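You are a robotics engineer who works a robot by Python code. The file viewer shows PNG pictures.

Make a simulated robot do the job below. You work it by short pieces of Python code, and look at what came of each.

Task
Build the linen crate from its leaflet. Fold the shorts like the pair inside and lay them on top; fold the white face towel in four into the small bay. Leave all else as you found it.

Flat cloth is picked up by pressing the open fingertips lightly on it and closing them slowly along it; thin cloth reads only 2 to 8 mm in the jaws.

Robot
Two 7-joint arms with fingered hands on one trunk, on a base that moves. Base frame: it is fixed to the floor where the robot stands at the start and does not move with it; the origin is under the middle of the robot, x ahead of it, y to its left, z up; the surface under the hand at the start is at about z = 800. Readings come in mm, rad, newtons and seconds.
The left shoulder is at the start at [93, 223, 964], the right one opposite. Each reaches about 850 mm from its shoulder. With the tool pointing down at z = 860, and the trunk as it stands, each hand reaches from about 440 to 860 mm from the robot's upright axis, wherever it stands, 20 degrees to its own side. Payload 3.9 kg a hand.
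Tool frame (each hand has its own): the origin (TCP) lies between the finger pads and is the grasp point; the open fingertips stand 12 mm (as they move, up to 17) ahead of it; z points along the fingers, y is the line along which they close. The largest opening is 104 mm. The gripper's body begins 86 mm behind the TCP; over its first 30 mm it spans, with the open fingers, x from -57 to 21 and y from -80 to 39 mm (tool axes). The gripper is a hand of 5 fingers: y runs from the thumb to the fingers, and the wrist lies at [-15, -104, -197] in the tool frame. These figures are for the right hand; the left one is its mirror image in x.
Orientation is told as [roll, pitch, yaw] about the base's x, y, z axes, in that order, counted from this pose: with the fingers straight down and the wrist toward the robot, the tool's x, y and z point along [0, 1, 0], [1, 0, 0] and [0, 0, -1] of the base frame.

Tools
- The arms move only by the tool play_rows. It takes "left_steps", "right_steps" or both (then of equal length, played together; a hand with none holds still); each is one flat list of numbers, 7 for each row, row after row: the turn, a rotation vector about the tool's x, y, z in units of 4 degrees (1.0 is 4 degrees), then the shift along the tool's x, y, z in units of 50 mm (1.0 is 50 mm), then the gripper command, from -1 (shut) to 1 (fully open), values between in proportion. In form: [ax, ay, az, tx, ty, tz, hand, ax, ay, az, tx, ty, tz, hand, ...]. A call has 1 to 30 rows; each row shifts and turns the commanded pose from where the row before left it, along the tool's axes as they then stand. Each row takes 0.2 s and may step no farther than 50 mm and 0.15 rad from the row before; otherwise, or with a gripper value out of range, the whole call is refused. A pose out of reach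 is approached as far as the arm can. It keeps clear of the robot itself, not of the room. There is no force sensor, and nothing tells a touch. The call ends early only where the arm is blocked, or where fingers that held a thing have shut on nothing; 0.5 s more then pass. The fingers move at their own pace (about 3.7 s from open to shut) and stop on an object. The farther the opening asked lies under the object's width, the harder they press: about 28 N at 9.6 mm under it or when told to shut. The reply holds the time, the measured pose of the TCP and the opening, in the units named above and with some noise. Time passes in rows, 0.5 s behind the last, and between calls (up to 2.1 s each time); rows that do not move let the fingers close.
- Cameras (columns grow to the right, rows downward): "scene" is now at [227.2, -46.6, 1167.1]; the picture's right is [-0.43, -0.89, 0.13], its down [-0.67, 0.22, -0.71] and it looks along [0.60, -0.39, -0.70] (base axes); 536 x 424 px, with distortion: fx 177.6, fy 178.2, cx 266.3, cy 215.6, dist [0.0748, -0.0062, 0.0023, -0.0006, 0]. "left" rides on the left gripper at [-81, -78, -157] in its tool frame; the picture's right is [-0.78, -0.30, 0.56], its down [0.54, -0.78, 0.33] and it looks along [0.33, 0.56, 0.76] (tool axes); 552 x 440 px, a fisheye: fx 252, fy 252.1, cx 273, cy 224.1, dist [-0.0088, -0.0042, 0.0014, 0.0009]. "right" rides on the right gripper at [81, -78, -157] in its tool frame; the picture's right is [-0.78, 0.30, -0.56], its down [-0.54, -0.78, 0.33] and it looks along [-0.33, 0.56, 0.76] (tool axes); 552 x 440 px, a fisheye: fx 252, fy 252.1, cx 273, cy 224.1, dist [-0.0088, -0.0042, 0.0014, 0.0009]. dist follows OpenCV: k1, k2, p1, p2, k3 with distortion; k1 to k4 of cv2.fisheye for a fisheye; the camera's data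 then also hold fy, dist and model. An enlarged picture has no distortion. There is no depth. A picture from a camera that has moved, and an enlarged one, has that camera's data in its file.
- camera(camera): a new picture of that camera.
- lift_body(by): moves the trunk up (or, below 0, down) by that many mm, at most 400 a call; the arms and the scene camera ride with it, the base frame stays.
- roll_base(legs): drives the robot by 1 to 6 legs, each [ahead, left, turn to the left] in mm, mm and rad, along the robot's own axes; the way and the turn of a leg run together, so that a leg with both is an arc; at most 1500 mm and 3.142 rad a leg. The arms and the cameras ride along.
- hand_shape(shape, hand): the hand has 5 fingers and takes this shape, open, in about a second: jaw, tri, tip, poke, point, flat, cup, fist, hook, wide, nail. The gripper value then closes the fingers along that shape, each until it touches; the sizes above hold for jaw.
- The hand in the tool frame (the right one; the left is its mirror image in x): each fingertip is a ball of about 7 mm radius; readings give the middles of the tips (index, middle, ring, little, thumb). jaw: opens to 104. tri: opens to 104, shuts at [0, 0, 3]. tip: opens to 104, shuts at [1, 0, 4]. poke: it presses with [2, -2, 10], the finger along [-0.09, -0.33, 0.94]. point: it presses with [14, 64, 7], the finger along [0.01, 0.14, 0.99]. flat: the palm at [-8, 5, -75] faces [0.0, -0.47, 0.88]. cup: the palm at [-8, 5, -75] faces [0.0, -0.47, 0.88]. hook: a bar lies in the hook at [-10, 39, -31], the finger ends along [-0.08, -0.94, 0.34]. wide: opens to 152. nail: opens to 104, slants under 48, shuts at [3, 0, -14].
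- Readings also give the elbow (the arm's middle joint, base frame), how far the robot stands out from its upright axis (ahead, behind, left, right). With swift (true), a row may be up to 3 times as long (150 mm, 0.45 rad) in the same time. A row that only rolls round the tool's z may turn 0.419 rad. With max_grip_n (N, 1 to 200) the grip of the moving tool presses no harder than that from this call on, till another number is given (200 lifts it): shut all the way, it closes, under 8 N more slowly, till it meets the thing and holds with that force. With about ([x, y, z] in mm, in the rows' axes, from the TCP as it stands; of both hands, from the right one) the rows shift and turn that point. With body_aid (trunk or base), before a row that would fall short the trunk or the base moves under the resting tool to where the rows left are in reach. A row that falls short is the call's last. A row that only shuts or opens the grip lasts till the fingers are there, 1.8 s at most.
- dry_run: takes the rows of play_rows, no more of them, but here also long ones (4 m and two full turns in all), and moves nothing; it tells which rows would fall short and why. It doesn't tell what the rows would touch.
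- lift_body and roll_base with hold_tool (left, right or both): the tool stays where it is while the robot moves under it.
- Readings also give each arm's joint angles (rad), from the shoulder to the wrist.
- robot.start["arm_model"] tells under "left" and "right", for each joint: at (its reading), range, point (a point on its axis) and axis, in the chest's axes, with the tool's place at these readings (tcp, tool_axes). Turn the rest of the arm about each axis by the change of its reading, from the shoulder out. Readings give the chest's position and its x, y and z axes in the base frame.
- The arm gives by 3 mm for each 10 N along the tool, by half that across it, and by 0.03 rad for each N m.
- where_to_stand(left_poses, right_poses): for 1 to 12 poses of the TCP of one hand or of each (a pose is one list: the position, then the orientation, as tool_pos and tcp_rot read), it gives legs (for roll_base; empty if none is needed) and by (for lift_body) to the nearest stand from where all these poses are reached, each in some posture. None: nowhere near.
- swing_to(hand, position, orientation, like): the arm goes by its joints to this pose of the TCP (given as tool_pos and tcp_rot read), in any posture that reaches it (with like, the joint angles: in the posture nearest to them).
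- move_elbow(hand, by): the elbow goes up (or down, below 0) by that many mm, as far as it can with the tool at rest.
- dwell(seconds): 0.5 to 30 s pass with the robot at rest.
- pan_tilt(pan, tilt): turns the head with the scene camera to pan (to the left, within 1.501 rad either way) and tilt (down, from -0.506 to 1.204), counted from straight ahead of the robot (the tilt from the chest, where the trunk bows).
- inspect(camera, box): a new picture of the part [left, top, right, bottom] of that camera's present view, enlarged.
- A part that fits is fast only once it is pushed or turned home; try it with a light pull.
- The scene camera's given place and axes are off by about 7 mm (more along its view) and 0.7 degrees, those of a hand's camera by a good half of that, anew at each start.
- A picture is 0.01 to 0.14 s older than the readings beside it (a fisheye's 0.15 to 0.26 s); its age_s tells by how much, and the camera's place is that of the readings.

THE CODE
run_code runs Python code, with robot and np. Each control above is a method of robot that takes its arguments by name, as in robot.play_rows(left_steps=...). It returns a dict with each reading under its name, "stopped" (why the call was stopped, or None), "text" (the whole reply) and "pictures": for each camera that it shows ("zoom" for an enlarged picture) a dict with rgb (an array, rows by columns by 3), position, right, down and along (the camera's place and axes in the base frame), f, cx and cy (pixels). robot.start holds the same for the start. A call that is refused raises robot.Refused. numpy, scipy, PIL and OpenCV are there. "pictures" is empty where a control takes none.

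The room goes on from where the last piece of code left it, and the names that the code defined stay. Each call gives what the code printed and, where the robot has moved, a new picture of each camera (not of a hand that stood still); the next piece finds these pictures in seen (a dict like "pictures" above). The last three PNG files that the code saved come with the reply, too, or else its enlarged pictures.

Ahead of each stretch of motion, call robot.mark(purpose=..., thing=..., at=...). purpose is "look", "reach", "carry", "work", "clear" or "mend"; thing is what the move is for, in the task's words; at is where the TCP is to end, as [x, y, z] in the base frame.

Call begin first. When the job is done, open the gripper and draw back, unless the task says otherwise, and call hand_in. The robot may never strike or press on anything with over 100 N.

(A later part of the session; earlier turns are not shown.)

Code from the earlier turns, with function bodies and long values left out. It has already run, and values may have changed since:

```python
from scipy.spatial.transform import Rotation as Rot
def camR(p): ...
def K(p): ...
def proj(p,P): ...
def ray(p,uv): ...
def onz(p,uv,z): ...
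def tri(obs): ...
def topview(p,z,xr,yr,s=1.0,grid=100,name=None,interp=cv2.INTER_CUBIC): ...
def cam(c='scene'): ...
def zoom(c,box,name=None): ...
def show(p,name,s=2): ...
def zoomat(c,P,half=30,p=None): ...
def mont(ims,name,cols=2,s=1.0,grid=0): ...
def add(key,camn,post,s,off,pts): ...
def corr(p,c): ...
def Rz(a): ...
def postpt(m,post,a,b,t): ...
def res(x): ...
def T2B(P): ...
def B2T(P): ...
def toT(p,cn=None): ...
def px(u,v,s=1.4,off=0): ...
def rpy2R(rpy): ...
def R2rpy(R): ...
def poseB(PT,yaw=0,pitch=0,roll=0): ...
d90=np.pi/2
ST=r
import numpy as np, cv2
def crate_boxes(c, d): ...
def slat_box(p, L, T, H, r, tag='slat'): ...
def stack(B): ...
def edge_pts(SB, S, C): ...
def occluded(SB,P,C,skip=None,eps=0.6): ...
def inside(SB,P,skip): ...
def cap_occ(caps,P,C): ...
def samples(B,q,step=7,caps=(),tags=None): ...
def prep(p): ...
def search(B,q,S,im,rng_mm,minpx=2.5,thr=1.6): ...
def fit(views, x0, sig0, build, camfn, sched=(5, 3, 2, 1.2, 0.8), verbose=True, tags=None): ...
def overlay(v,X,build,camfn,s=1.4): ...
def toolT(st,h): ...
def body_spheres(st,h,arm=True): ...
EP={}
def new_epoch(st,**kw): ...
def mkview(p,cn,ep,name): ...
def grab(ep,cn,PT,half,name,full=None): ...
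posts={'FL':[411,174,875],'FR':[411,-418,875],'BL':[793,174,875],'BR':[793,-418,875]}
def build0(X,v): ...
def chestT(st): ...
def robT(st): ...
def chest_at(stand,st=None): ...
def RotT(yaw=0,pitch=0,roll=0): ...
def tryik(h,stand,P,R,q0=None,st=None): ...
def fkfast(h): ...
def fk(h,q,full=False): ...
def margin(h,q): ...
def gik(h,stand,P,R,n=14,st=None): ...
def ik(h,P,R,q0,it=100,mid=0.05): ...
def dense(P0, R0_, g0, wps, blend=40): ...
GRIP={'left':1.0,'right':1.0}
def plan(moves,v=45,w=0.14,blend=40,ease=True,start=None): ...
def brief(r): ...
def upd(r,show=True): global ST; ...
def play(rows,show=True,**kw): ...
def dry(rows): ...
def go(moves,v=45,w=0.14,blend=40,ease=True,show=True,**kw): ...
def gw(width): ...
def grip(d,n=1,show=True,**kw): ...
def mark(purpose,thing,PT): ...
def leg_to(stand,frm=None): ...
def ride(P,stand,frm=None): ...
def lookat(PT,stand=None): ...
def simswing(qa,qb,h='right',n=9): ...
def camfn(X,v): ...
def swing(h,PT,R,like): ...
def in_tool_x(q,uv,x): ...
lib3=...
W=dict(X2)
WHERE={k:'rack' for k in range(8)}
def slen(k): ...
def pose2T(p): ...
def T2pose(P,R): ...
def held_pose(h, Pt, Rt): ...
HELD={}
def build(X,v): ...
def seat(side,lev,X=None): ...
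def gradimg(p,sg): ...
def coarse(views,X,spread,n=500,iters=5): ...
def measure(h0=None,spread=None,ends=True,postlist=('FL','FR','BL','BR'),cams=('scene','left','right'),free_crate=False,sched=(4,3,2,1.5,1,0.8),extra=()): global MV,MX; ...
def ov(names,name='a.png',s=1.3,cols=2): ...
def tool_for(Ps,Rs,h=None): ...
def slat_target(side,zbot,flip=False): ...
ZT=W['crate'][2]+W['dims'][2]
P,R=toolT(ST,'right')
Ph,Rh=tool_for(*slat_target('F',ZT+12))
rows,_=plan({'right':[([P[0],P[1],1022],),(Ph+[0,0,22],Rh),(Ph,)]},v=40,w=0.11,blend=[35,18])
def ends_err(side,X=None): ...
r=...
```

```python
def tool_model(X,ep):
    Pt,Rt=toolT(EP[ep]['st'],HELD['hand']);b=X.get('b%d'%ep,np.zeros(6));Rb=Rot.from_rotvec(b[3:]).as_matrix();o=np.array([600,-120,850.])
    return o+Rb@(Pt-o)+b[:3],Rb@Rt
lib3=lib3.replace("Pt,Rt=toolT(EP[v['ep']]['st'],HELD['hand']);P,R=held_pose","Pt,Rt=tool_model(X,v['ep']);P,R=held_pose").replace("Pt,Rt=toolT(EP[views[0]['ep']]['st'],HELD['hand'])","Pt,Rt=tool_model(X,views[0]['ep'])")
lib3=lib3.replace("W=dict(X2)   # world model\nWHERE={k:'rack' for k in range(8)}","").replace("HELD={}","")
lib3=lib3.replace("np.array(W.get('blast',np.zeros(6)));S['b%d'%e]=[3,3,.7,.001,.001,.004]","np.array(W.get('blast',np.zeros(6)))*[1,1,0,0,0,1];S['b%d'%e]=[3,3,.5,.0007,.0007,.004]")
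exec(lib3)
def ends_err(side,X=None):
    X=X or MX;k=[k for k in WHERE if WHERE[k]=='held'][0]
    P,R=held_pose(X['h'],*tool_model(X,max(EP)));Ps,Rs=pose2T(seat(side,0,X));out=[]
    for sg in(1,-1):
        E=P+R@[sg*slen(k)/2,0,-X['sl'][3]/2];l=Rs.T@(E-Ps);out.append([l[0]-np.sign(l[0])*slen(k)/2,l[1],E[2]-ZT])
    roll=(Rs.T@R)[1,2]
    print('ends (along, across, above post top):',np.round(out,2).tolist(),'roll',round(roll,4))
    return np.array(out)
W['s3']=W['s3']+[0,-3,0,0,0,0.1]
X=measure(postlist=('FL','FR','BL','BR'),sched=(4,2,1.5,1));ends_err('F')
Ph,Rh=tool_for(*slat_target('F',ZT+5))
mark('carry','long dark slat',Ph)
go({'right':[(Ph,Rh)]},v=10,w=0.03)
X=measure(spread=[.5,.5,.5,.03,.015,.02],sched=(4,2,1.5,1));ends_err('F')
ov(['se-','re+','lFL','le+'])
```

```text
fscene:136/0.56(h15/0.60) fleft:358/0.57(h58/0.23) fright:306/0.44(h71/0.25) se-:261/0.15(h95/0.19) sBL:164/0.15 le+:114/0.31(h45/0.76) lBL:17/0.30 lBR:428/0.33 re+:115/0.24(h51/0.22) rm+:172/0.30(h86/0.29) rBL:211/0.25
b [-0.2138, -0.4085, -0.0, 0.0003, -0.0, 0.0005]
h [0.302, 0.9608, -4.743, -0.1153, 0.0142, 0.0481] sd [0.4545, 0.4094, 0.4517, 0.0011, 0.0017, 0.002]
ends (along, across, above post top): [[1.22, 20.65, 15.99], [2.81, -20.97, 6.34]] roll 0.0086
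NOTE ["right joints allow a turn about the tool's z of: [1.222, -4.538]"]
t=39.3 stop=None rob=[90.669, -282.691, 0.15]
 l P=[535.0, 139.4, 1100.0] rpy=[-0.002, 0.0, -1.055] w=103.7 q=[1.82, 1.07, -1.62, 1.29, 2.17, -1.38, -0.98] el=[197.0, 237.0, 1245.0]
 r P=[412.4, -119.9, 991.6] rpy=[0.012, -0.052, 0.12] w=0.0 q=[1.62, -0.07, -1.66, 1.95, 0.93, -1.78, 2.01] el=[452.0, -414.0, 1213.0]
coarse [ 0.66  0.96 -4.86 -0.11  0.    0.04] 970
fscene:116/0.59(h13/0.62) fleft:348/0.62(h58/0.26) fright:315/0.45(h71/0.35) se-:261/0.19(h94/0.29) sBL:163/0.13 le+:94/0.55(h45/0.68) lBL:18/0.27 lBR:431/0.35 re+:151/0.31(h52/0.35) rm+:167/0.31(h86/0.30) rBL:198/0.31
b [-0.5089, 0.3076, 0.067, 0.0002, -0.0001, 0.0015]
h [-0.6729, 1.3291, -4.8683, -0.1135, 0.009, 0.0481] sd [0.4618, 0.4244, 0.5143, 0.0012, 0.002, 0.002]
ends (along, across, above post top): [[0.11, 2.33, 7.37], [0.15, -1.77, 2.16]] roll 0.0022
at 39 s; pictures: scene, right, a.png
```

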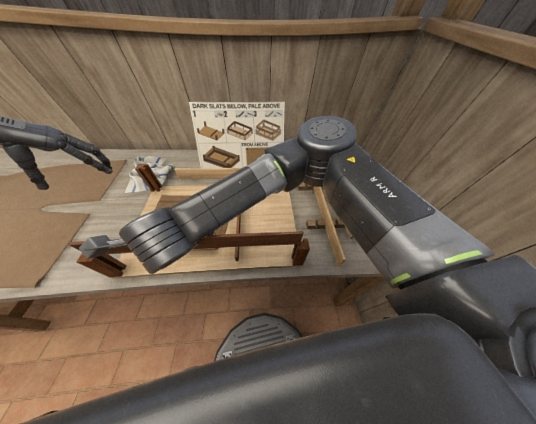

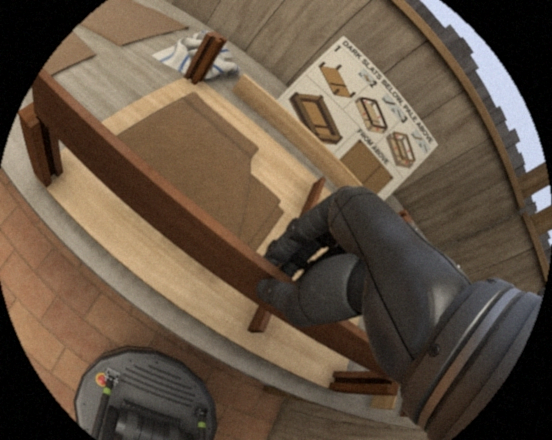

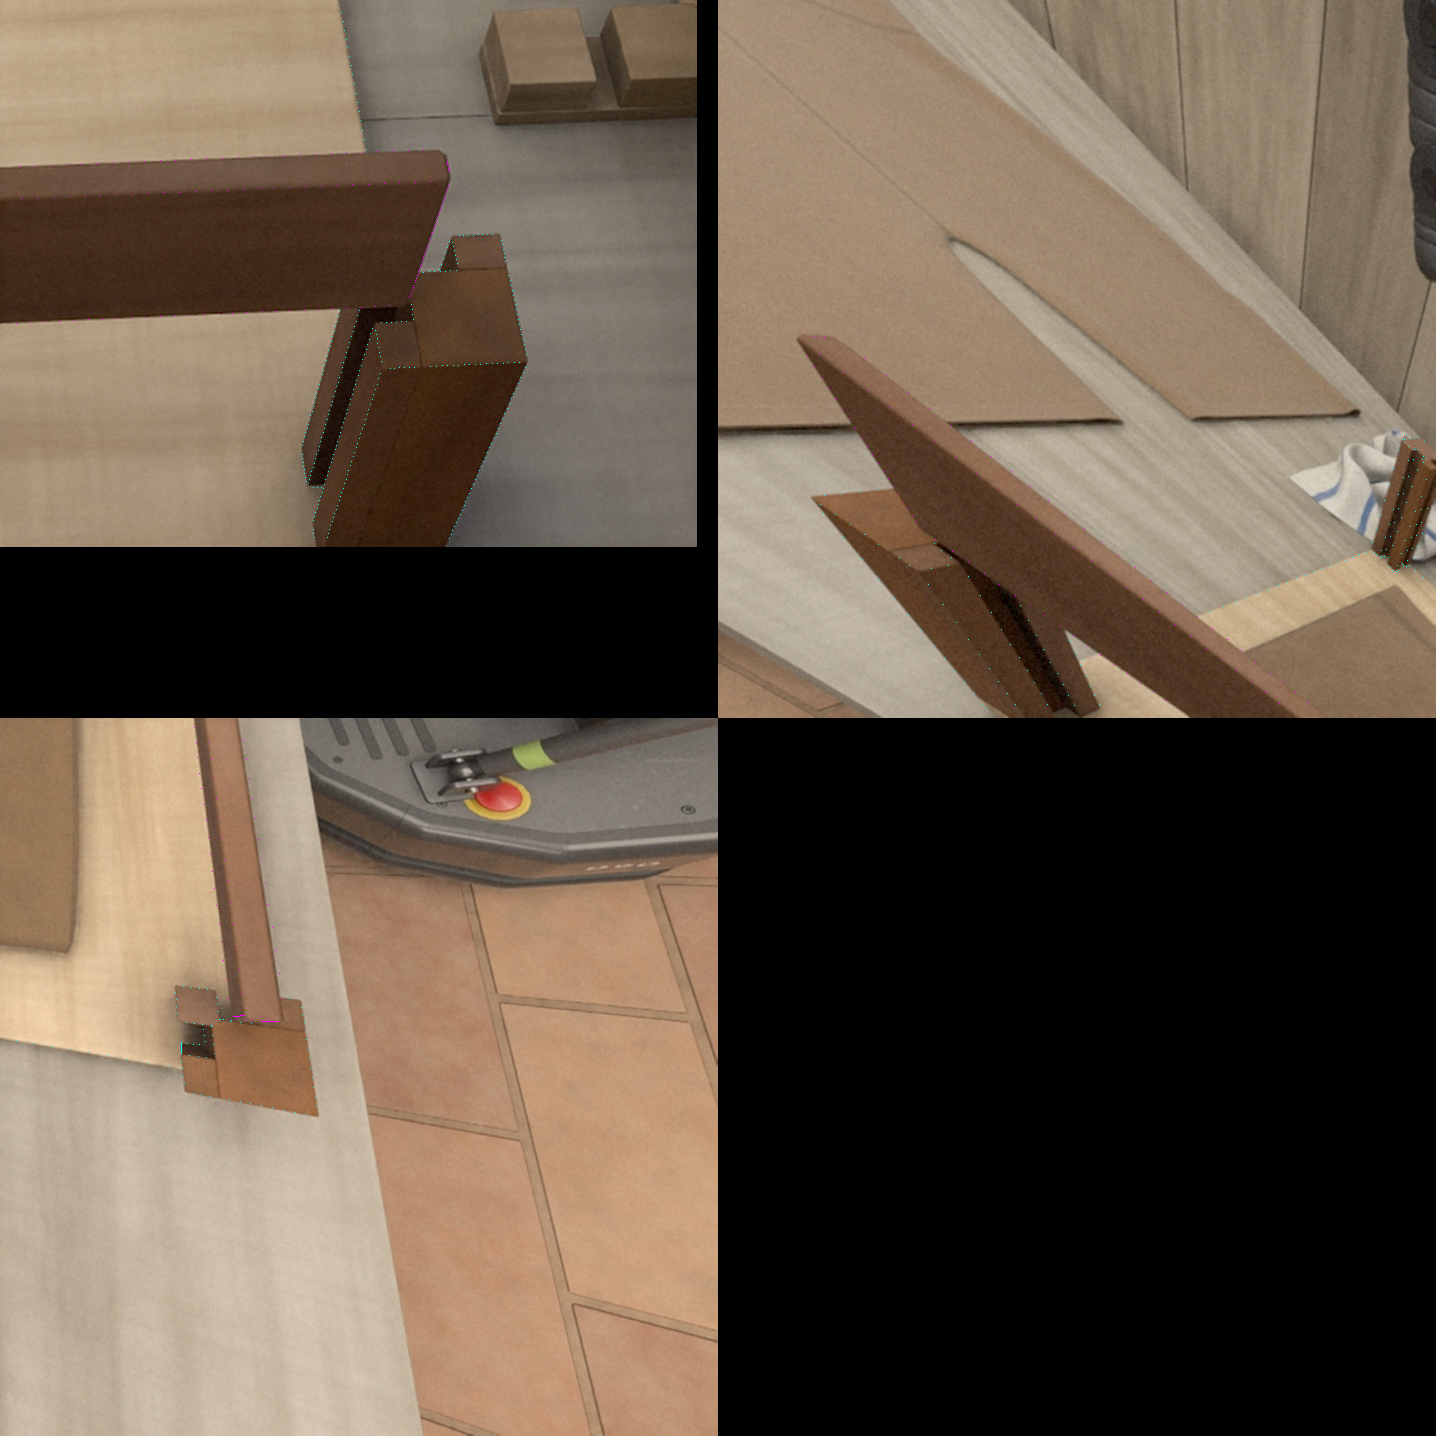

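```python
Ph,Rh=tool_for(*slat_target('F',ZT+3))
mark('work','long dark slat',Ph-[0,0,12])
rows,_=plan({'right':[(Ph,Rh)]},v=10,w=0.03)
dn=np.r_[0,0,0,Rh.T@[0,0,-4/50],-1]
rows['right']=np.vstack([rows['right'],[0,0,0,0,0,0,-1],dn,dn,dn])
play(rows)
X=measure(spread=[.5,.5,.5,.02,.02,.02],sched=(4,2,1.5,1));ends_err('F')
ov(['se-','re+','lFL','le+'])
```

```text
NOTE ["right joints allow a turn about the tool's z of: [1.222, -4.538]"]
t=40.6 stop=None rob=[90.669, -282.691, 0.15]
 l P=[535.1, 139.4, 1099.8] rpy=[-0.002, 0.0, -1.056] w=103.7 q=[1.82, 1.07, -1.62, 1.29, 2.17, -1.38, -0.98] el=[197.0, 237.0, 1245.0]
 r P=[412.9, -120.0, 977.9] rpy=[0.002, -0.051, 0.113] w=0.0 q=[1.6, -0.08, -1.69, 1.94, 0.91, -1.78, 2.02] el=[451.0, -411.0, 1205.0]
coarse [-0.57  0.94 -5.72 -0.12  0.01  0.06] 892
fscene:132/0.60(h12/0.47) fleft:371/0.67(h57/0.34) fright:299/0.41(h70/0.32) se-:261/0.19(h89/0.24) sBL:227/0.13 le+:106/0.32(h43/1.18) lBL:17/0.36 lBR:423/0.32 re+:174/0.28(h54/0.23) rm+:149/0.23(h87/0.23) rBL:187/0.30
b [-0.3615, -0.4342, 0.3683, 0.0003, -0.0, 0.0001]
h [-0.1189, 0.5121, -4.6994, -0.1133, 0.0057, 0.0497] sd [0.4545, 0.4254, 0.5264, 0.0012, 0.002, 0.002]
ends (along, across, above post top): [[-0.09, -1.38, -7.72], [-0.09, -0.59, -9.09]] roll 0.0007
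at 41 s; pictures: scene, right, a.png
```

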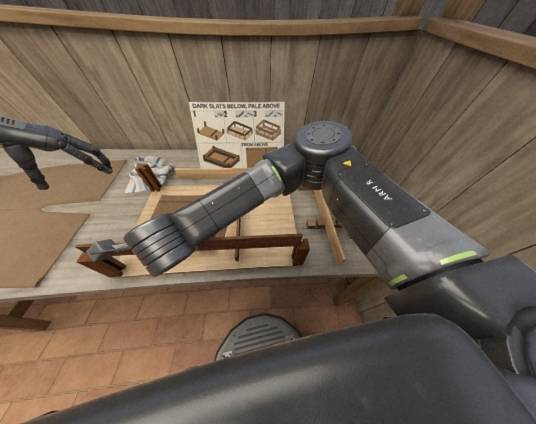

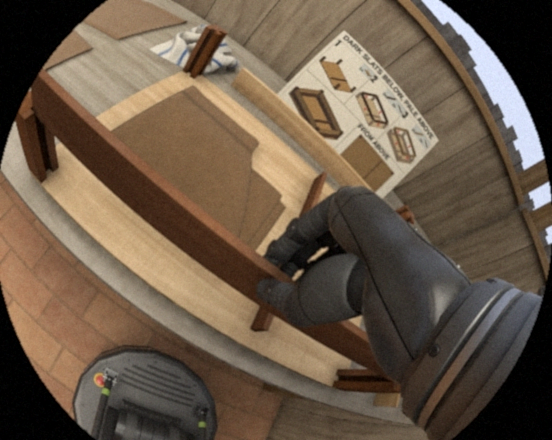

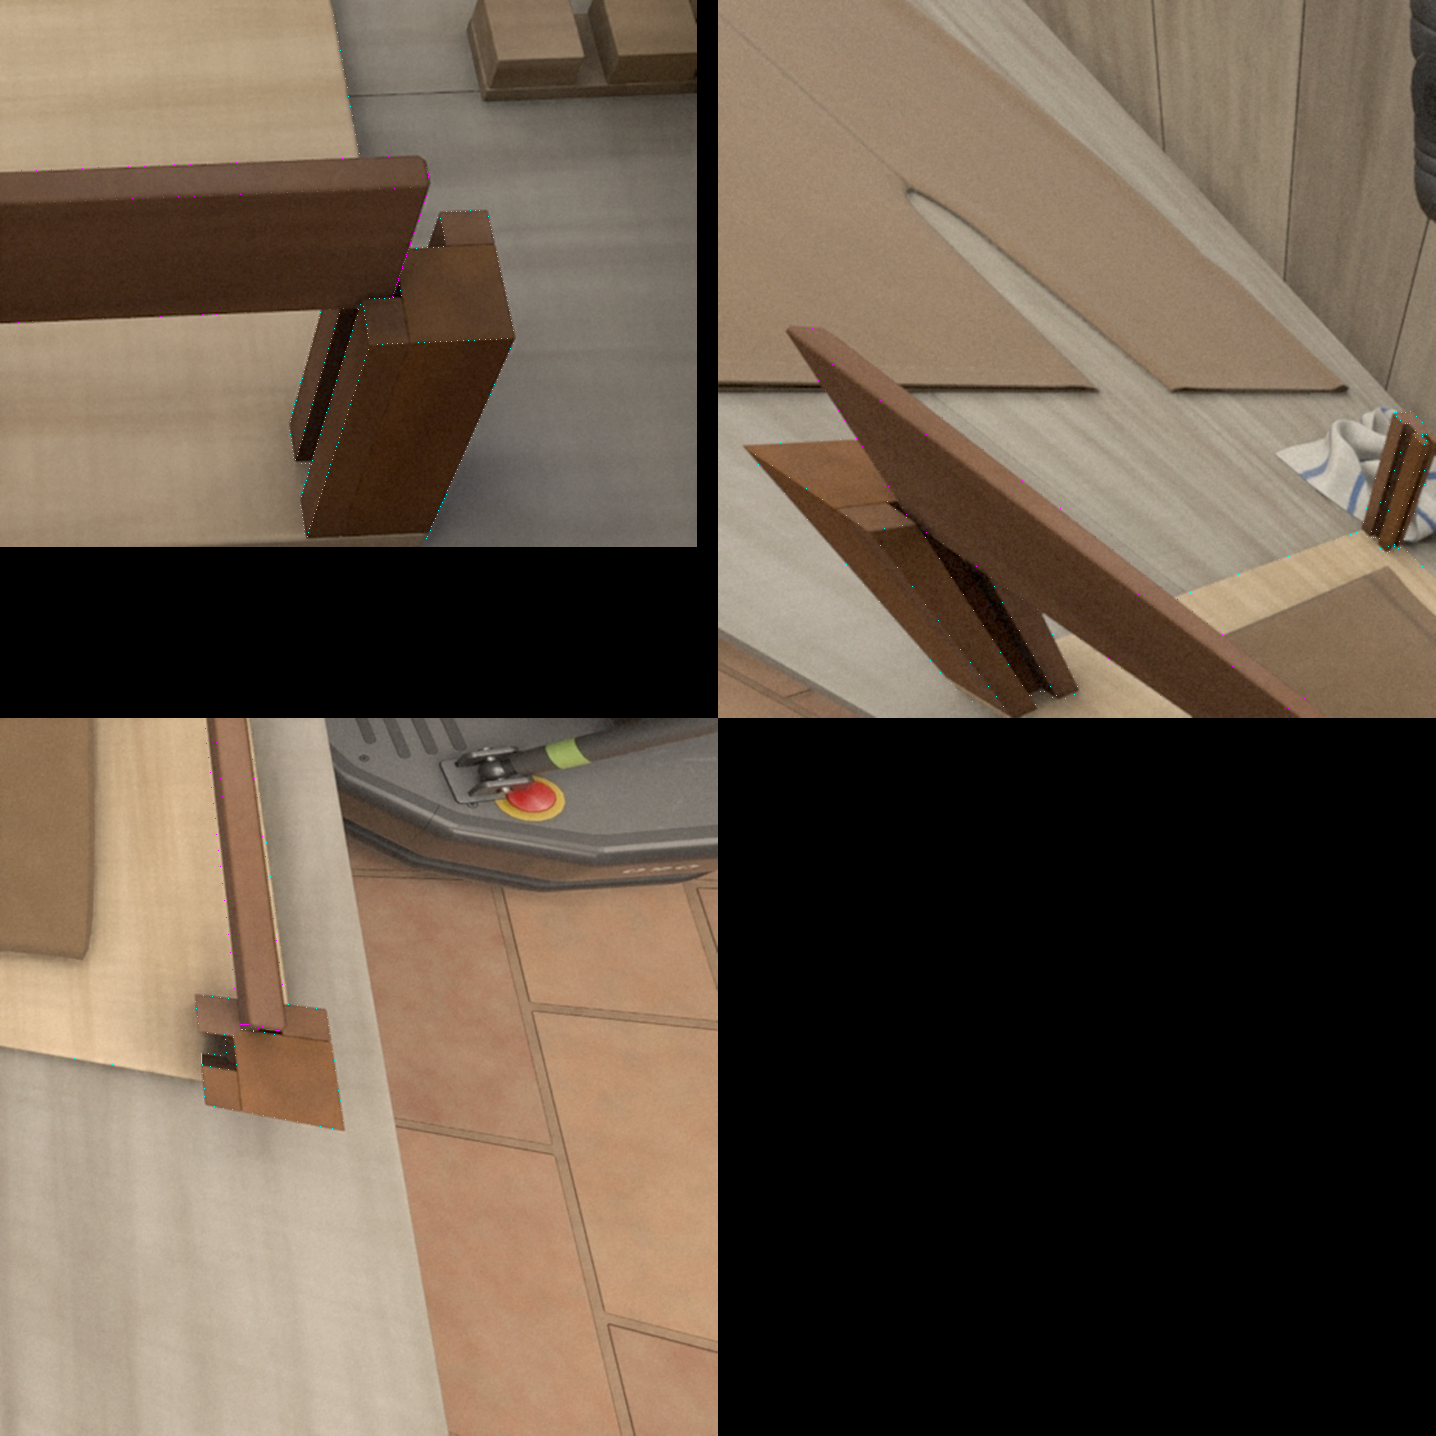

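```python
ZB=W['crate'][2]
Ph,Rh=tool_for(*slat_target('F',ZB-1.5))
mark('work','long dark slat',Ph)
P,R=toolT(ST,'right')
go({'right':[(Ph+[0,0,15],Rh),(Ph,)]},v=[16,6],blend=0)
X=measure(spread=[.5,.5,1.5,.01,.01,.01],sched=(4,2,1.5,1),free_crate=False);e=ends_err('F');print('above base',e[:,2]+ZT-ZB)
print(ST['right_fingertips'])
ov(['se-','re+','lFL','le+','rm+'])
```

```text
NOTE ["right joints allow a turn about the tool's z of: [1.222, -1.571]"]
t=43.1 stop=None rob=[90.669, -282.691, 0.15]
 l P=[534.9, 139.4, 1099.7] rpy=[-0.002, 0.0, -1.056] w=103.7 q=[1.82, 1.07, -1.62, 1.29, 2.17, -1.38, -0.98] el=[198.0, 237.0, 1245.0]
 r P=[412.0, -119.9, 862.1] rpy=[-0.0, -0.051, 0.111] w=0.0 q=[1.07, -0.04, -1.65, 1.82, 0.37, -1.84, 1.78] el=[412.0, -431.0, 1042.0]
coarse [ 1.26  0.2  -4.52 -0.11  0.    0.04] 840
fscene:292/0.57(h6/0.33) fleft:406/0.59(h54/0.38) fright:268/0.39(h69/0.18) se+:161/0.22(h65/0.19) se-:50/0.36 sFR:46/0.39 sBL:230/0.18 sBR:370/0.32 le+:121/0.43(h43/0.48) le-:193/0.33(h47/0.35) lFR:214/0.33(h42/0.31) lBL:17/0.40 lBR:428/0.37 re+:104/0.25(h41/0.20) rm+:122/0.29(h87/0.22) rBL:170/0.33 rBR:114/0.44
b [-0.5663, -0.6028, 0.2074, 0.0003, -0.0, 0.0006]
h [1.649, 0.9335, -3.7306, -0.1098, 0.0088, 0.0479] sd [0.4727, 0.3995, 0.3817, 0.0008, 0.0012, 0.0018]
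ends (along, across, above post top): [[1.25, 0.76, -124.26], [1.25, 0.59, -122.59]] roll 0.0028
above base [0.61 2.28]
[[5.7, 7.9, 4.7], [-10.6, 7.0, 4.3], [-27.6, 6.3, -0.3], [-41.6, 3.5, -13.0], [-0.4, -10.2, 2.8]]
at 43 s; pictures: scene, right, a.png
```

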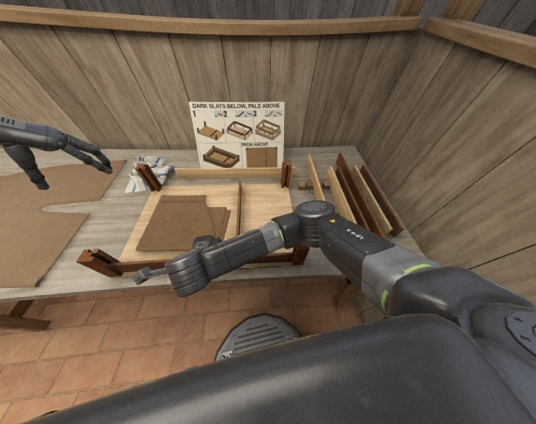

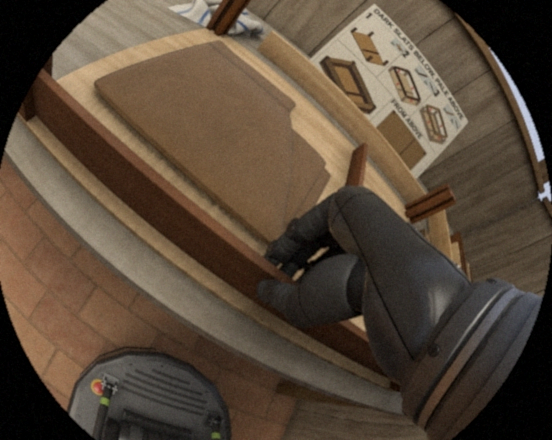

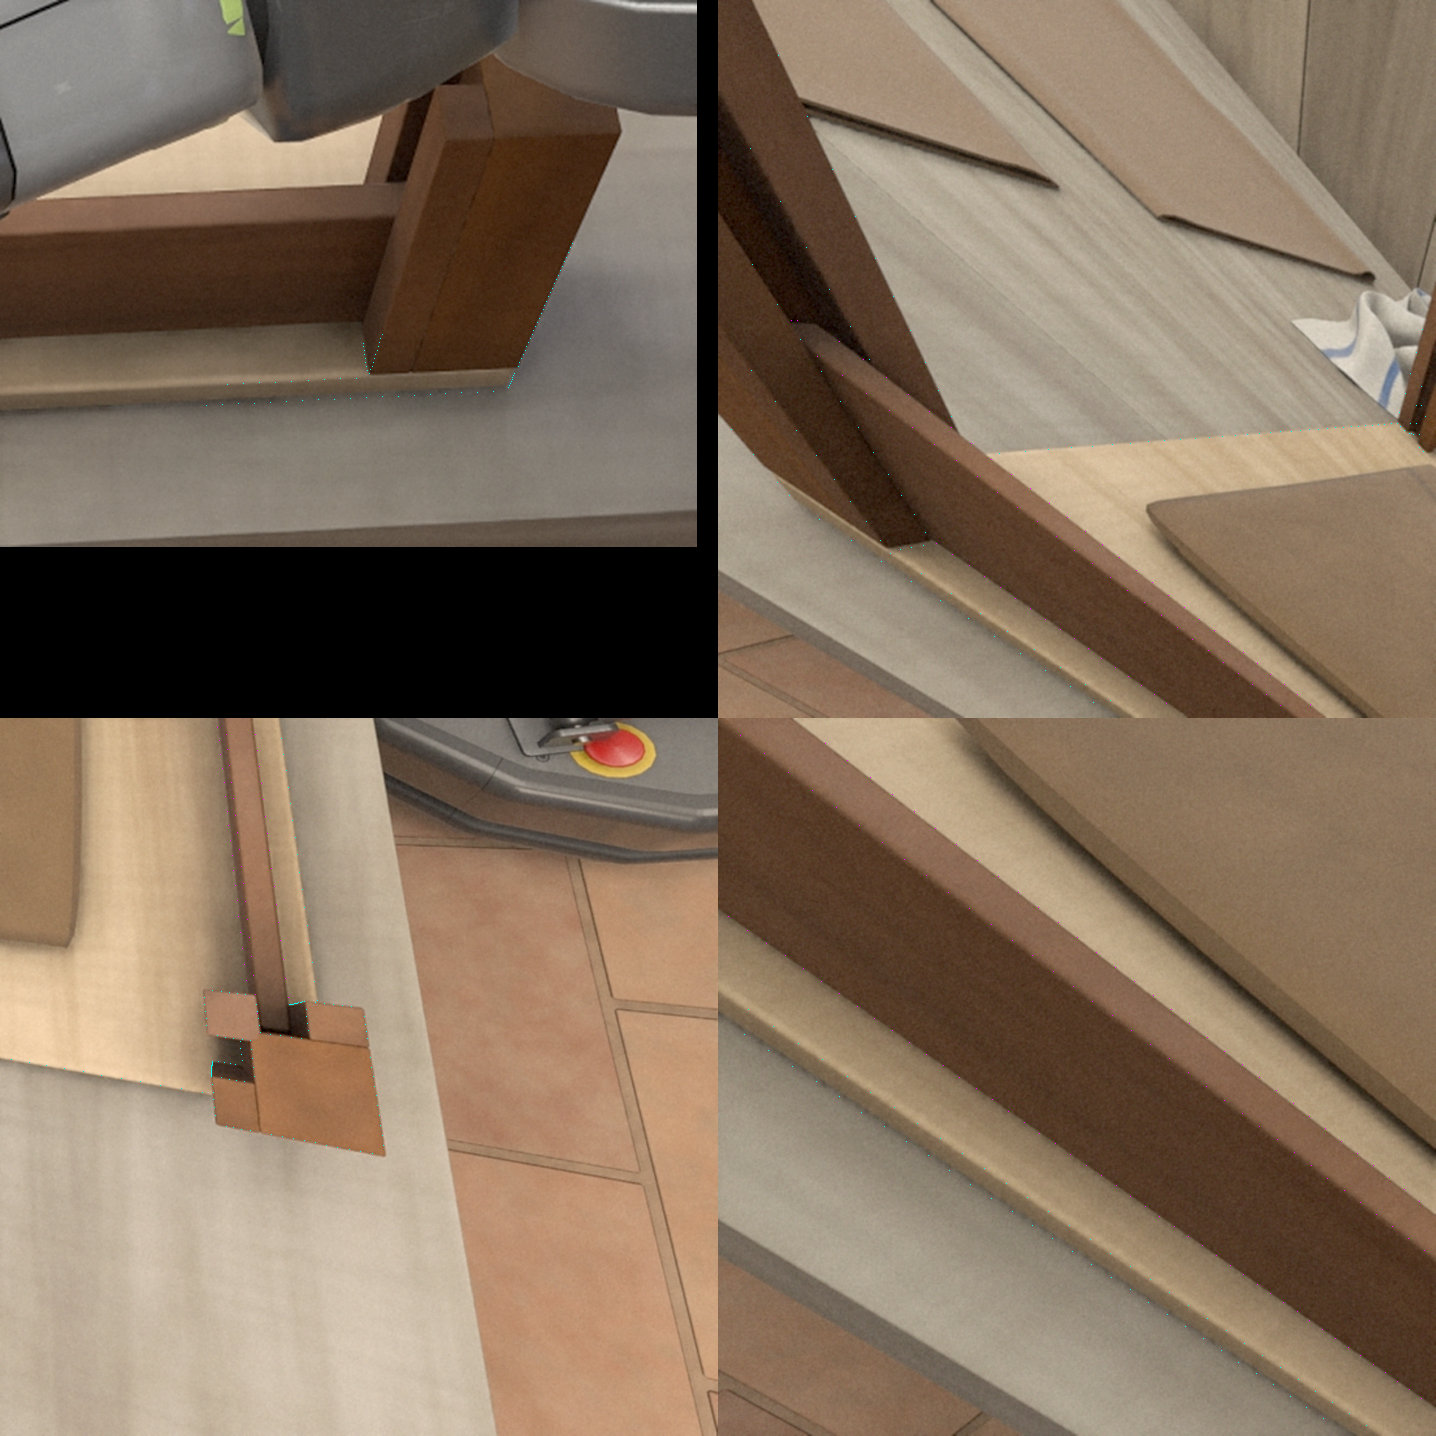

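```python
def rel(h,dT,n=1,g=None,**kw):
    P,R=toolT(ST,h);row=np.r_[0,0,0,R.T@np.array(dT,float)/50/n,GRIP[h] if g is None else g]
    return play({h:np.array([row]*n)},**kw)
b0=MV['se+']['p'];c0=MV['se-']['p']
mark('work','long dark slat',Ph-[0,0,6])
rel('right',[0,0,-6],3)
X=measure(spread=[.5,.5,1.5,.01,.01,.01],sched=(4,2,1.5,1));e=ends_err('F');print('above base',e[:,2]+ZT-ZB)
print(ST['right_fingertips'])
mont([b0,MV['se+']['p'],c0,MV['se-']['p']],'a.png',s=1.4)
```

```text
NOTE ["right joints allow a turn about the tool's z of: [1.222, -1.571]"]
t=44.0 stop=None rob=[90.669, -282.691, 0.15]
 l P=[534.3, 139.1, 1100.2] rpy=[-0.002, 0.0, -1.056] w=103.7 q=[1.82, 1.07, -1.62, 1.29, 2.17, -1.38, -0.99] el=[198.0, 237.0, 1245.0]
 r P=[412.2, -119.6, 861.4] rpy=[0.002, -0.054, 0.111] w=0.0 q=[1.07, -0.04, -1.65, 1.82, 0.36, -1.83, 1.78] el=[411.0, -431.0, 1041.0]
coarse [ 1.12  0.15 -4.09 -0.11  0.01  0.04] 852
fscene:291/0.56(h6/0.30) fleft:390/0.59(h46/0.50) fright:273/0.41(h70/0.18) se+:167/0.25(h64/0.20) se-:49/0.34 sBL:230/0.17 sBR:369/0.29 le+:114/0.35(h29/0.92) le-:203/0.37(h49/0.44) lBL:25/0.75 lBR:430/0.35 re+:107/0.18(h40/0.16) rm+:121/0.32(h87/0.21) rBL:172/0.33 rBR:116/0.52
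b [-0.2565, -0.2446, 0.1794, 0.0, 0.0001, 0.0005]
h [0.7165, 1.1588, -3.2998, -0.1088, 0.0104, 0.0457] sd [0.9092, 0.4166, 0.4002, 0.0009, 0.0016, 0.0019]
ends (along, across, above post top): [[0.99, 0.42, -124.41], [1.0, -0.26, -123.0]] roll 0.0077
above base [0.46 1.87]
[[5.7, 7.9, 4.7], [-10.6, 7.0, 4.3], [-26.8, 6.4, -0.5], [-41.6, 3.5, -13.0], [-0.4, -10.2, 2.8]]
at 44 s; pictures: scene, a.png
```

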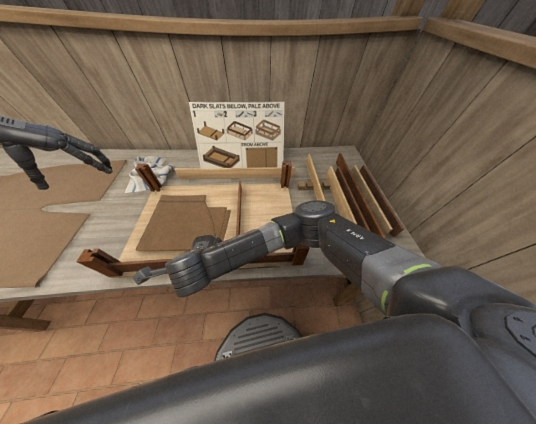

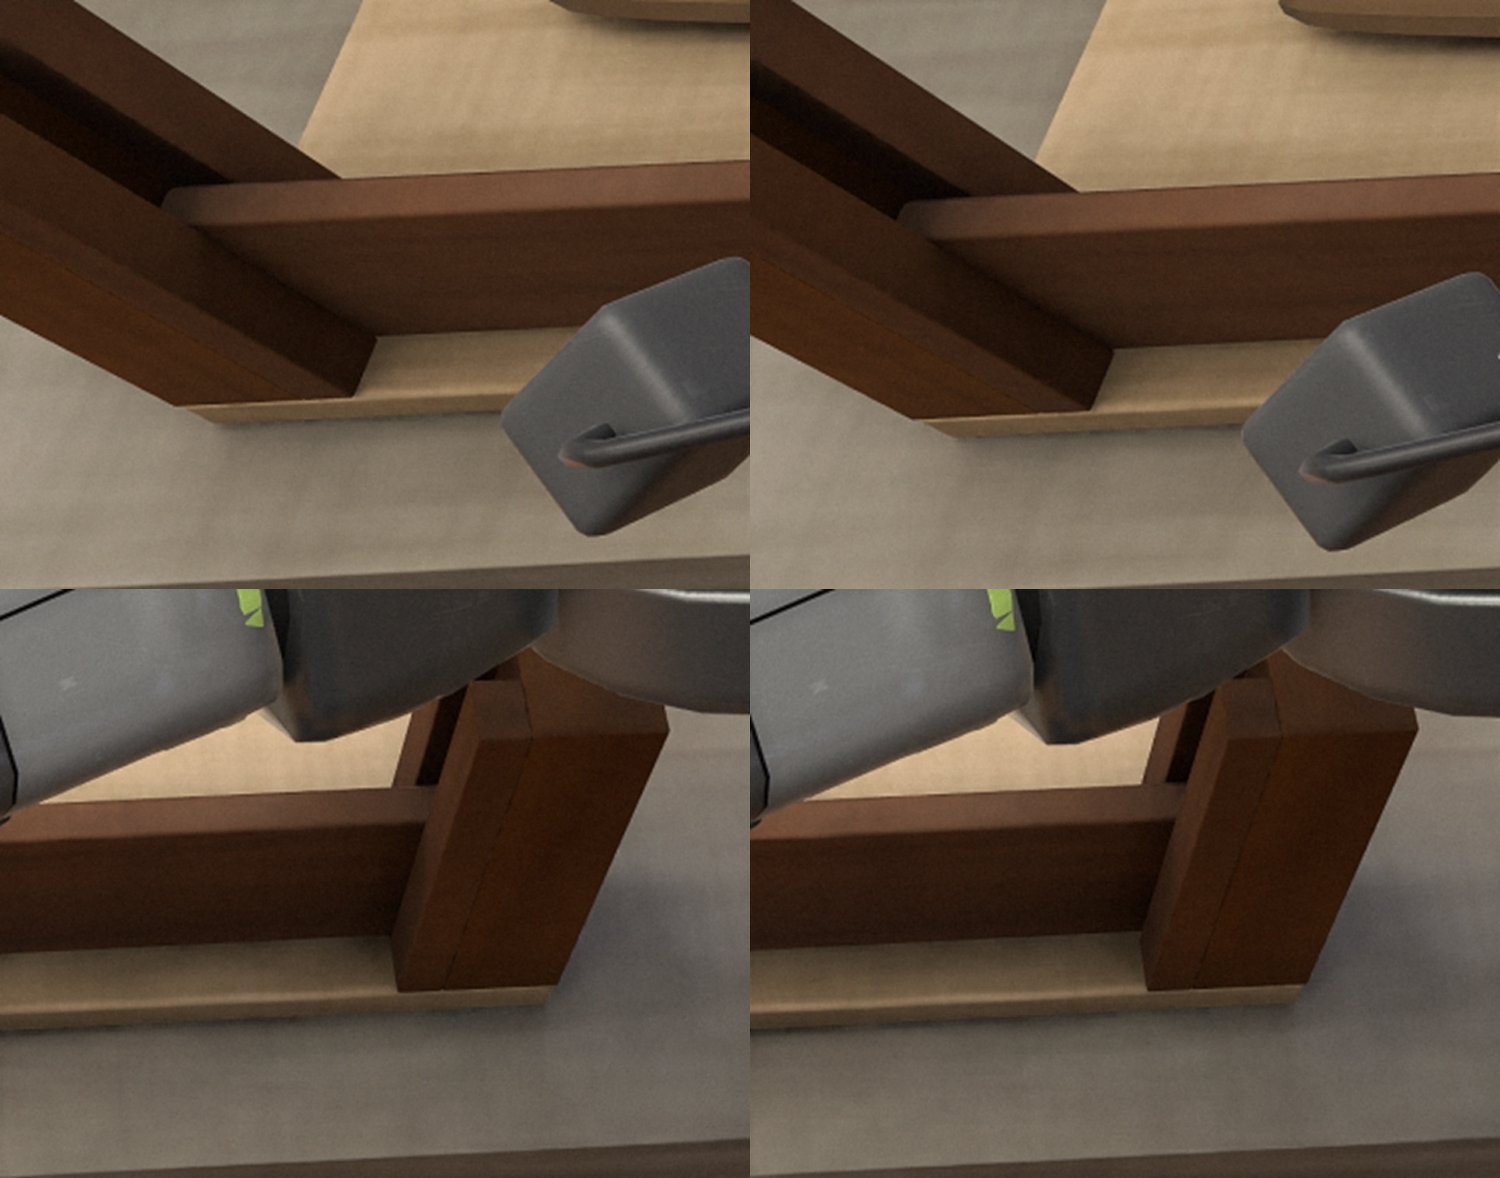

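```python
def refit_rack(ks,cams=('scene','left','right')):
    e=new_epoch(ST);X={k:v for k,v in W.items() if not(k[0] in 'bd' and k!='dims')};S={}
    X['b%d'%e]=W['blast']*[1,1,0,0,0,1];S['b%d'%e]=[3,3,.5,.0007,.0007,.004];V=[]
    for k in range(8):
        if WHERE[k]=='rack': S['s%d'%k]=[3,3,.5,.01,.002,.06]
    for cn in cams:
        f=cam(cn);V.append(mkview(f,cn,e,'f'+cn));X['d%s%d'%(cn,e)]=np.zeros(6);S['d%s%d'%(cn,e)]=[.6,.6,.6,.0015,.0015,.0015]
        pts=[(n,posts[n]) for n in('FR','BR')]
        for k in ks:
            P,R=pose2T(W['s%d'%k]);pts+=[('%d+'%k,P+R@[slen(k)/2-20,0,0]),('%d-'%k,P+R@[-slen(k)/2+20,0,0])]
        for n,p in pts:
            v=grab(e,cn,p,int(np.clip(f['f']*100/np.linalg.norm(np.array(p)-B2T(f['position'])),24,60)),cn[0]+n,f)
            if v: V.append(v)
    X,SD=fit(V,X,S,build,camfn,sched=(7,5,3,2,1.5,1),verbose=False)
    W['blast']=X['b%d'%e];print('b',W['blast'].round(3).tolist())
    for k in range(8):
        if WHERE[k]=='rack': W['s%d'%k]=X['s%d'%k];print(k,X['s%d'%k].round(3).tolist())
    global MV,MX
    MV={v['name']:v for v in V};MX=X
def pick_pose(k,yaw,pre=0.10):
    P,R=pose2T(W['s%d'%k]);G=P+R@[0,0,14];G[2]=P[2]+17
    sy=(W['s%d'%k][3]+np.pi/4)%d90-np.pi/4
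    b=W['blast'];G=G-b[:3]*[1,1,0]-np.cross([0,0,b[5]],G-[600,-120,850])
    return G,RotT(yaw+sy+pre)
mark('clear','long dark slat',[412,-120,1000])
rel('right',[0,0,6],1,show=True)
grip({'right':gw(24)})
WHERE[2]=('F',0)
P,R=toolT(ST,'right')
G,Rg=pick_pose(5,-d90);print(G)
mark('reach','second long dark slat',G+[0,0,45])
rows,_=plan({'right':[([P[0]+10,P[1],1000],),([G[0],G[1],985],Rg,gw(20)),(G+[0,0,45],)]},blend=[60,50])
play(rows)
refit_rack([5])
```

```text
NOTE ["right joints allow a turn about the tool's z of: [1.222, -1.571]"]
t=44.6 stop=None rob=[90.669, -282.691, 0.15]
 l P=[535.2, 139.8, 1099.4] rpy=[-0.002, 0.0, -1.055] w=103.7 q=[1.82, 1.07, -1.62, 1.29, 2.17, -1.38, -0.98] el=[198.0, 237.0, 1245.0]
 r P=[412.3, -119.7, 861.9] rpy=[-0.0, -0.049, 0.113] w=0.0 q=[1.07, -0.04, -1.65, 1.82, 0.37, -1.84, 1.77] el=[411.0, -431.0, 1041.0]
NOTE ["right joints allow a turn about the tool's z of: [1.222, -1.571]"]
t=46.0 stop=None rob=[90.669, -282.691, 0.15]
 l P=[535.0, 139.4, 1099.9] rpy=[-0.002, 0.0, -1.056] w=103.7 q=[1.82, 1.07, -1.62, 1.29, 2.17, -1.38, -0.98] el=[198.0, 237.0, 1245.0]
 r P=[411.6, -120.4, 859.7] rpy=[-0.002, -0.049, 0.113] w=24.6 q=[1.07, -0.04, -1.65, 1.82, 0.37, -1.83, 1.78] el=[411.0, -431.0, 1040.0]
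[ 671.89 -715.76  857.89]
NOTE ["right joints allow a turn about the tool's z of: [0.873, -1.571]"]
t=50.5 stop=None rob=[90.669, -282.691, 0.15]
 l P=[535.0, 138.3, 1100.4] rpy=[-0.002, 0.002, -1.056] w=103.7 q=[1.82, 1.08, -1.62, 1.29, 2.17, -1.38, -0.99] el=[197.0, 237.0, 1245.0]
 r P=[673.3, -715.6, 901.3] rpy=[-0.002, 0.003, -1.467] w=22.5 q=[1.6, 0.93, -1.94, 1.26, 1.09, -1.5, 2.06] el=[382.0, -723.0, 1200.0]
b [-0.014, -1.145, 0.139, -0.0, -0.0, -0.001]
0 [868.391, -186.176, 832.899, 1.552, 0.001, 0.015]
1 [671.801, -555.978, 841.318, -0.002, 0.001, -0.017]
3 [671.634, -638.226, 841.035, 0.0, -0.0, 0.11]
4 [668.752, -676.497, 841.05, 0.0, 0.0, -0.011]
5 [671.871, -715.982, 840.881, 0.0, 0.0, -0.008]
6 [671.502, -755.813, 841.051, 0.0, -0.0, -0.009]
7 [672.03, -796.319, 840.672, 0.0, 0.001, -0.02]
at 51 s; pictures: scene, right, 300_zoom.png, 302_zoom.png, 303_zoom.png
```

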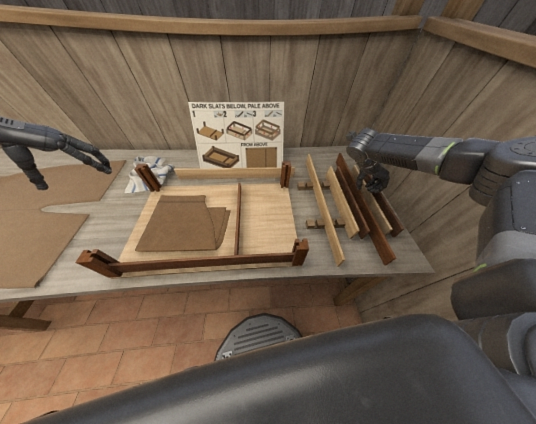

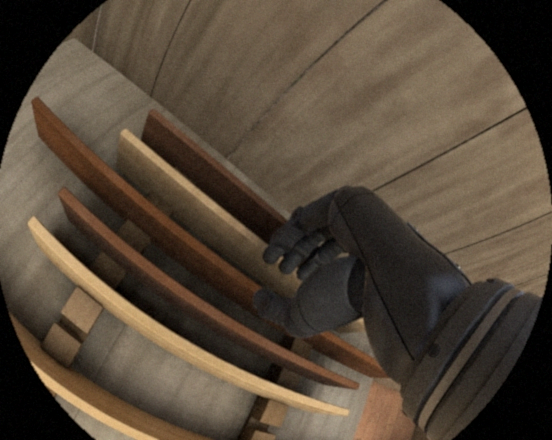

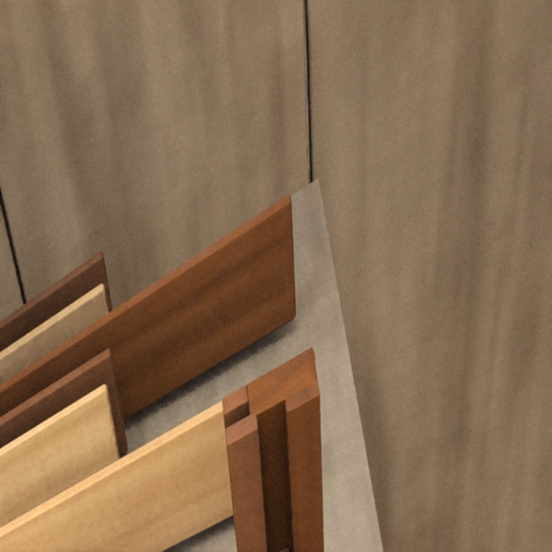

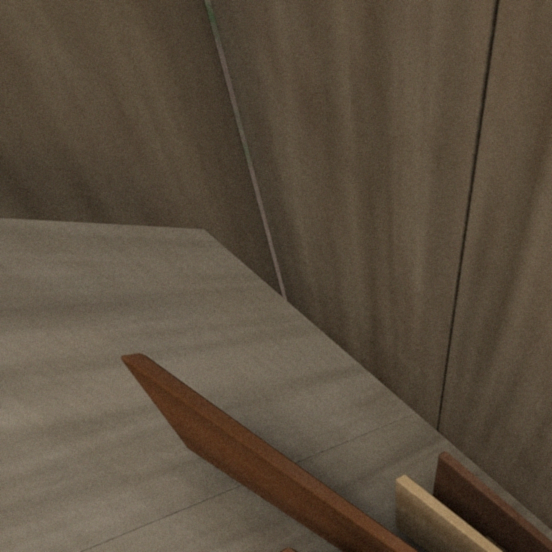

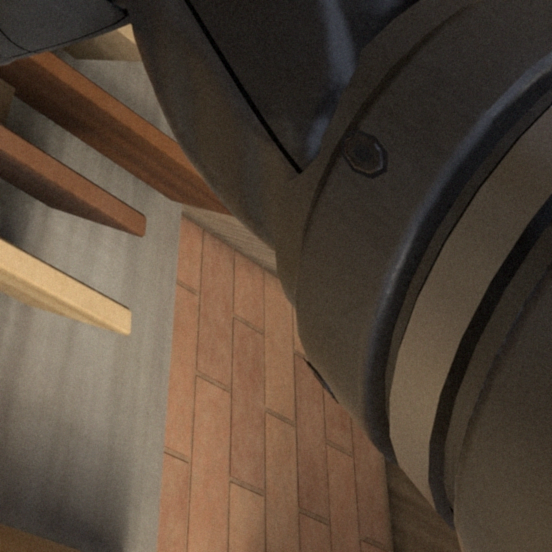

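```python
brief(ST)
G,Rg=pick_pose(5,-d90);print(G)
mark('reach','second long dark slat',G)
go({'right':[(G+[0,0.5,22],Rg,gw(18)),(G+[0,0.5,0],)]},v=22,show=False)
grip({'right':-1});print(ST['right_fingertips'])
WHERE[5]='held';HELD.update(hand='right',h=np.array([0,1,-4.5,-0.11,0.01,0.05]))
P,R=toolT(ST,'right')
mark('carry','second long dark slat',P+[0,0,165])
go({'right':[(P+[0,0,70],),(P+[0,0,165],)]},v=[22,40],blend=0);print(ST['right_fingertips'])
X=measure(spread=[2,1,2,.06,.03,.05],postlist=('FR','BR'),sched=(6,4,2,1.5,1))
ov(['se-','re+','le-','rm+'])
```

```text
t=50.5 stop=None rob=[90.669, -282.691, 0.15]
 l P=[535.0, 138.3, 1100.4] rpy=[-0.002, 0.002, -1.056] w=103.7 q=[1.82, 1.08, -1.62, 1.29, 2.17, -1.38, -0.99] el=[197.0, 237.0, 1245.0]
 r P=[673.3, -715.6, 901.3] rpy=[-0.002, 0.003, -1.467] w=22.5 q=[1.6, 0.93, -1.94, 1.26, 1.09, -1.5, 2.06] el=[382.0, -723.0, 1200.0]
[ 672.51 -714.64  857.88]
NOTE ["right joints allow a turn about the tool's z of: [0.873, -1.396]"]
NOTE ["right joints allow a turn about the tool's z of: [0.873, -1.396]"]
t=53.2 stop=None rob=[90.669, -282.691, 0.15]
 l P=[535.0, 137.9, 1100.4] rpy=[-0.002, 0.002, -1.056] w=103.7 q=[1.82, 1.08, -1.62, 1.29, 2.17, -1.38, -0.99] el=[197.0, 237.0, 1245.0]
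 r P=[671.1, -715.2, 857.9] rpy=[-0.003, 0.002, -1.467] w=3.1 q=[1.52, 0.89, -1.98, 1.21, 1.09, -1.41, 2.1] el=[388.0, -714.0, 1184.0]
[[9.4, 9.2, 3.8], [-9.7, 8.6, 3.4], [-27.7, 5.7, 1.4], [-42.2, 6.0, -12.1], [1.1, -9.1, 2.6]]
NOTE ["right joints allow a turn about the tool's z of: [1.047, -2.967]"]
t=55.8 stop=None rob=[90.669, -282.691, 0.15]
 l P=[535.2, 138.0, 1100.3] rpy=[-0.002, 0.002, -1.056] w=103.7 q=[1.82, 1.08, -1.62, 1.29, 2.17, -1.38, -0.99] el=[197.0, 237.0, 1245.0]
 r P=[670.9, -713.8, 1022.0] rpy=[-0.002, 0.003, -1.467] w=2.9 q=[1.83, 0.98, -1.9, 1.34, 1.13, -1.72, 1.93] el=[368.0, -734.0, 1247.0]
[[5.5, 11.2, 3.8], [-10.7, 7.1, 3.0], [-27.9, 3.3, -1.3], [-42.2, 6.0, -12.1], [3.0, -8.3, 3.2]]
coarse [-0.55  1.61 -4.53 -0.29 -0.    0.06] 687
fscene:432/0.53(h30/0.46) fleft:448/0.55(h19/0.43) fright:304/0.35(h100/0.28) se+:95/0.29(h95/0.29) se-:91/0.45(h47/0.36) sFR:271/0.27 sBR:373/0.27 le+:80/1.33(h64/1.51) lFR:252/0.37 lBR:395/0.34 re+:55/0.35(h55/0.35) re-:29/0.87(h21/0.83) rm+:136/0.47(h99/0.45)
b [-0.3061, -0.512, -0.098, -0.0002, -0.0002, -0.0001]
h [-1.6926, 1.4103, -4.3039, -0.2943, 0.0074, 0.0713] sd [0.5761, 0.4285, 0.4413, 0.0008, 0.0009, 0.0022]
at 56 s; pictures: scene, right, a.png
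```

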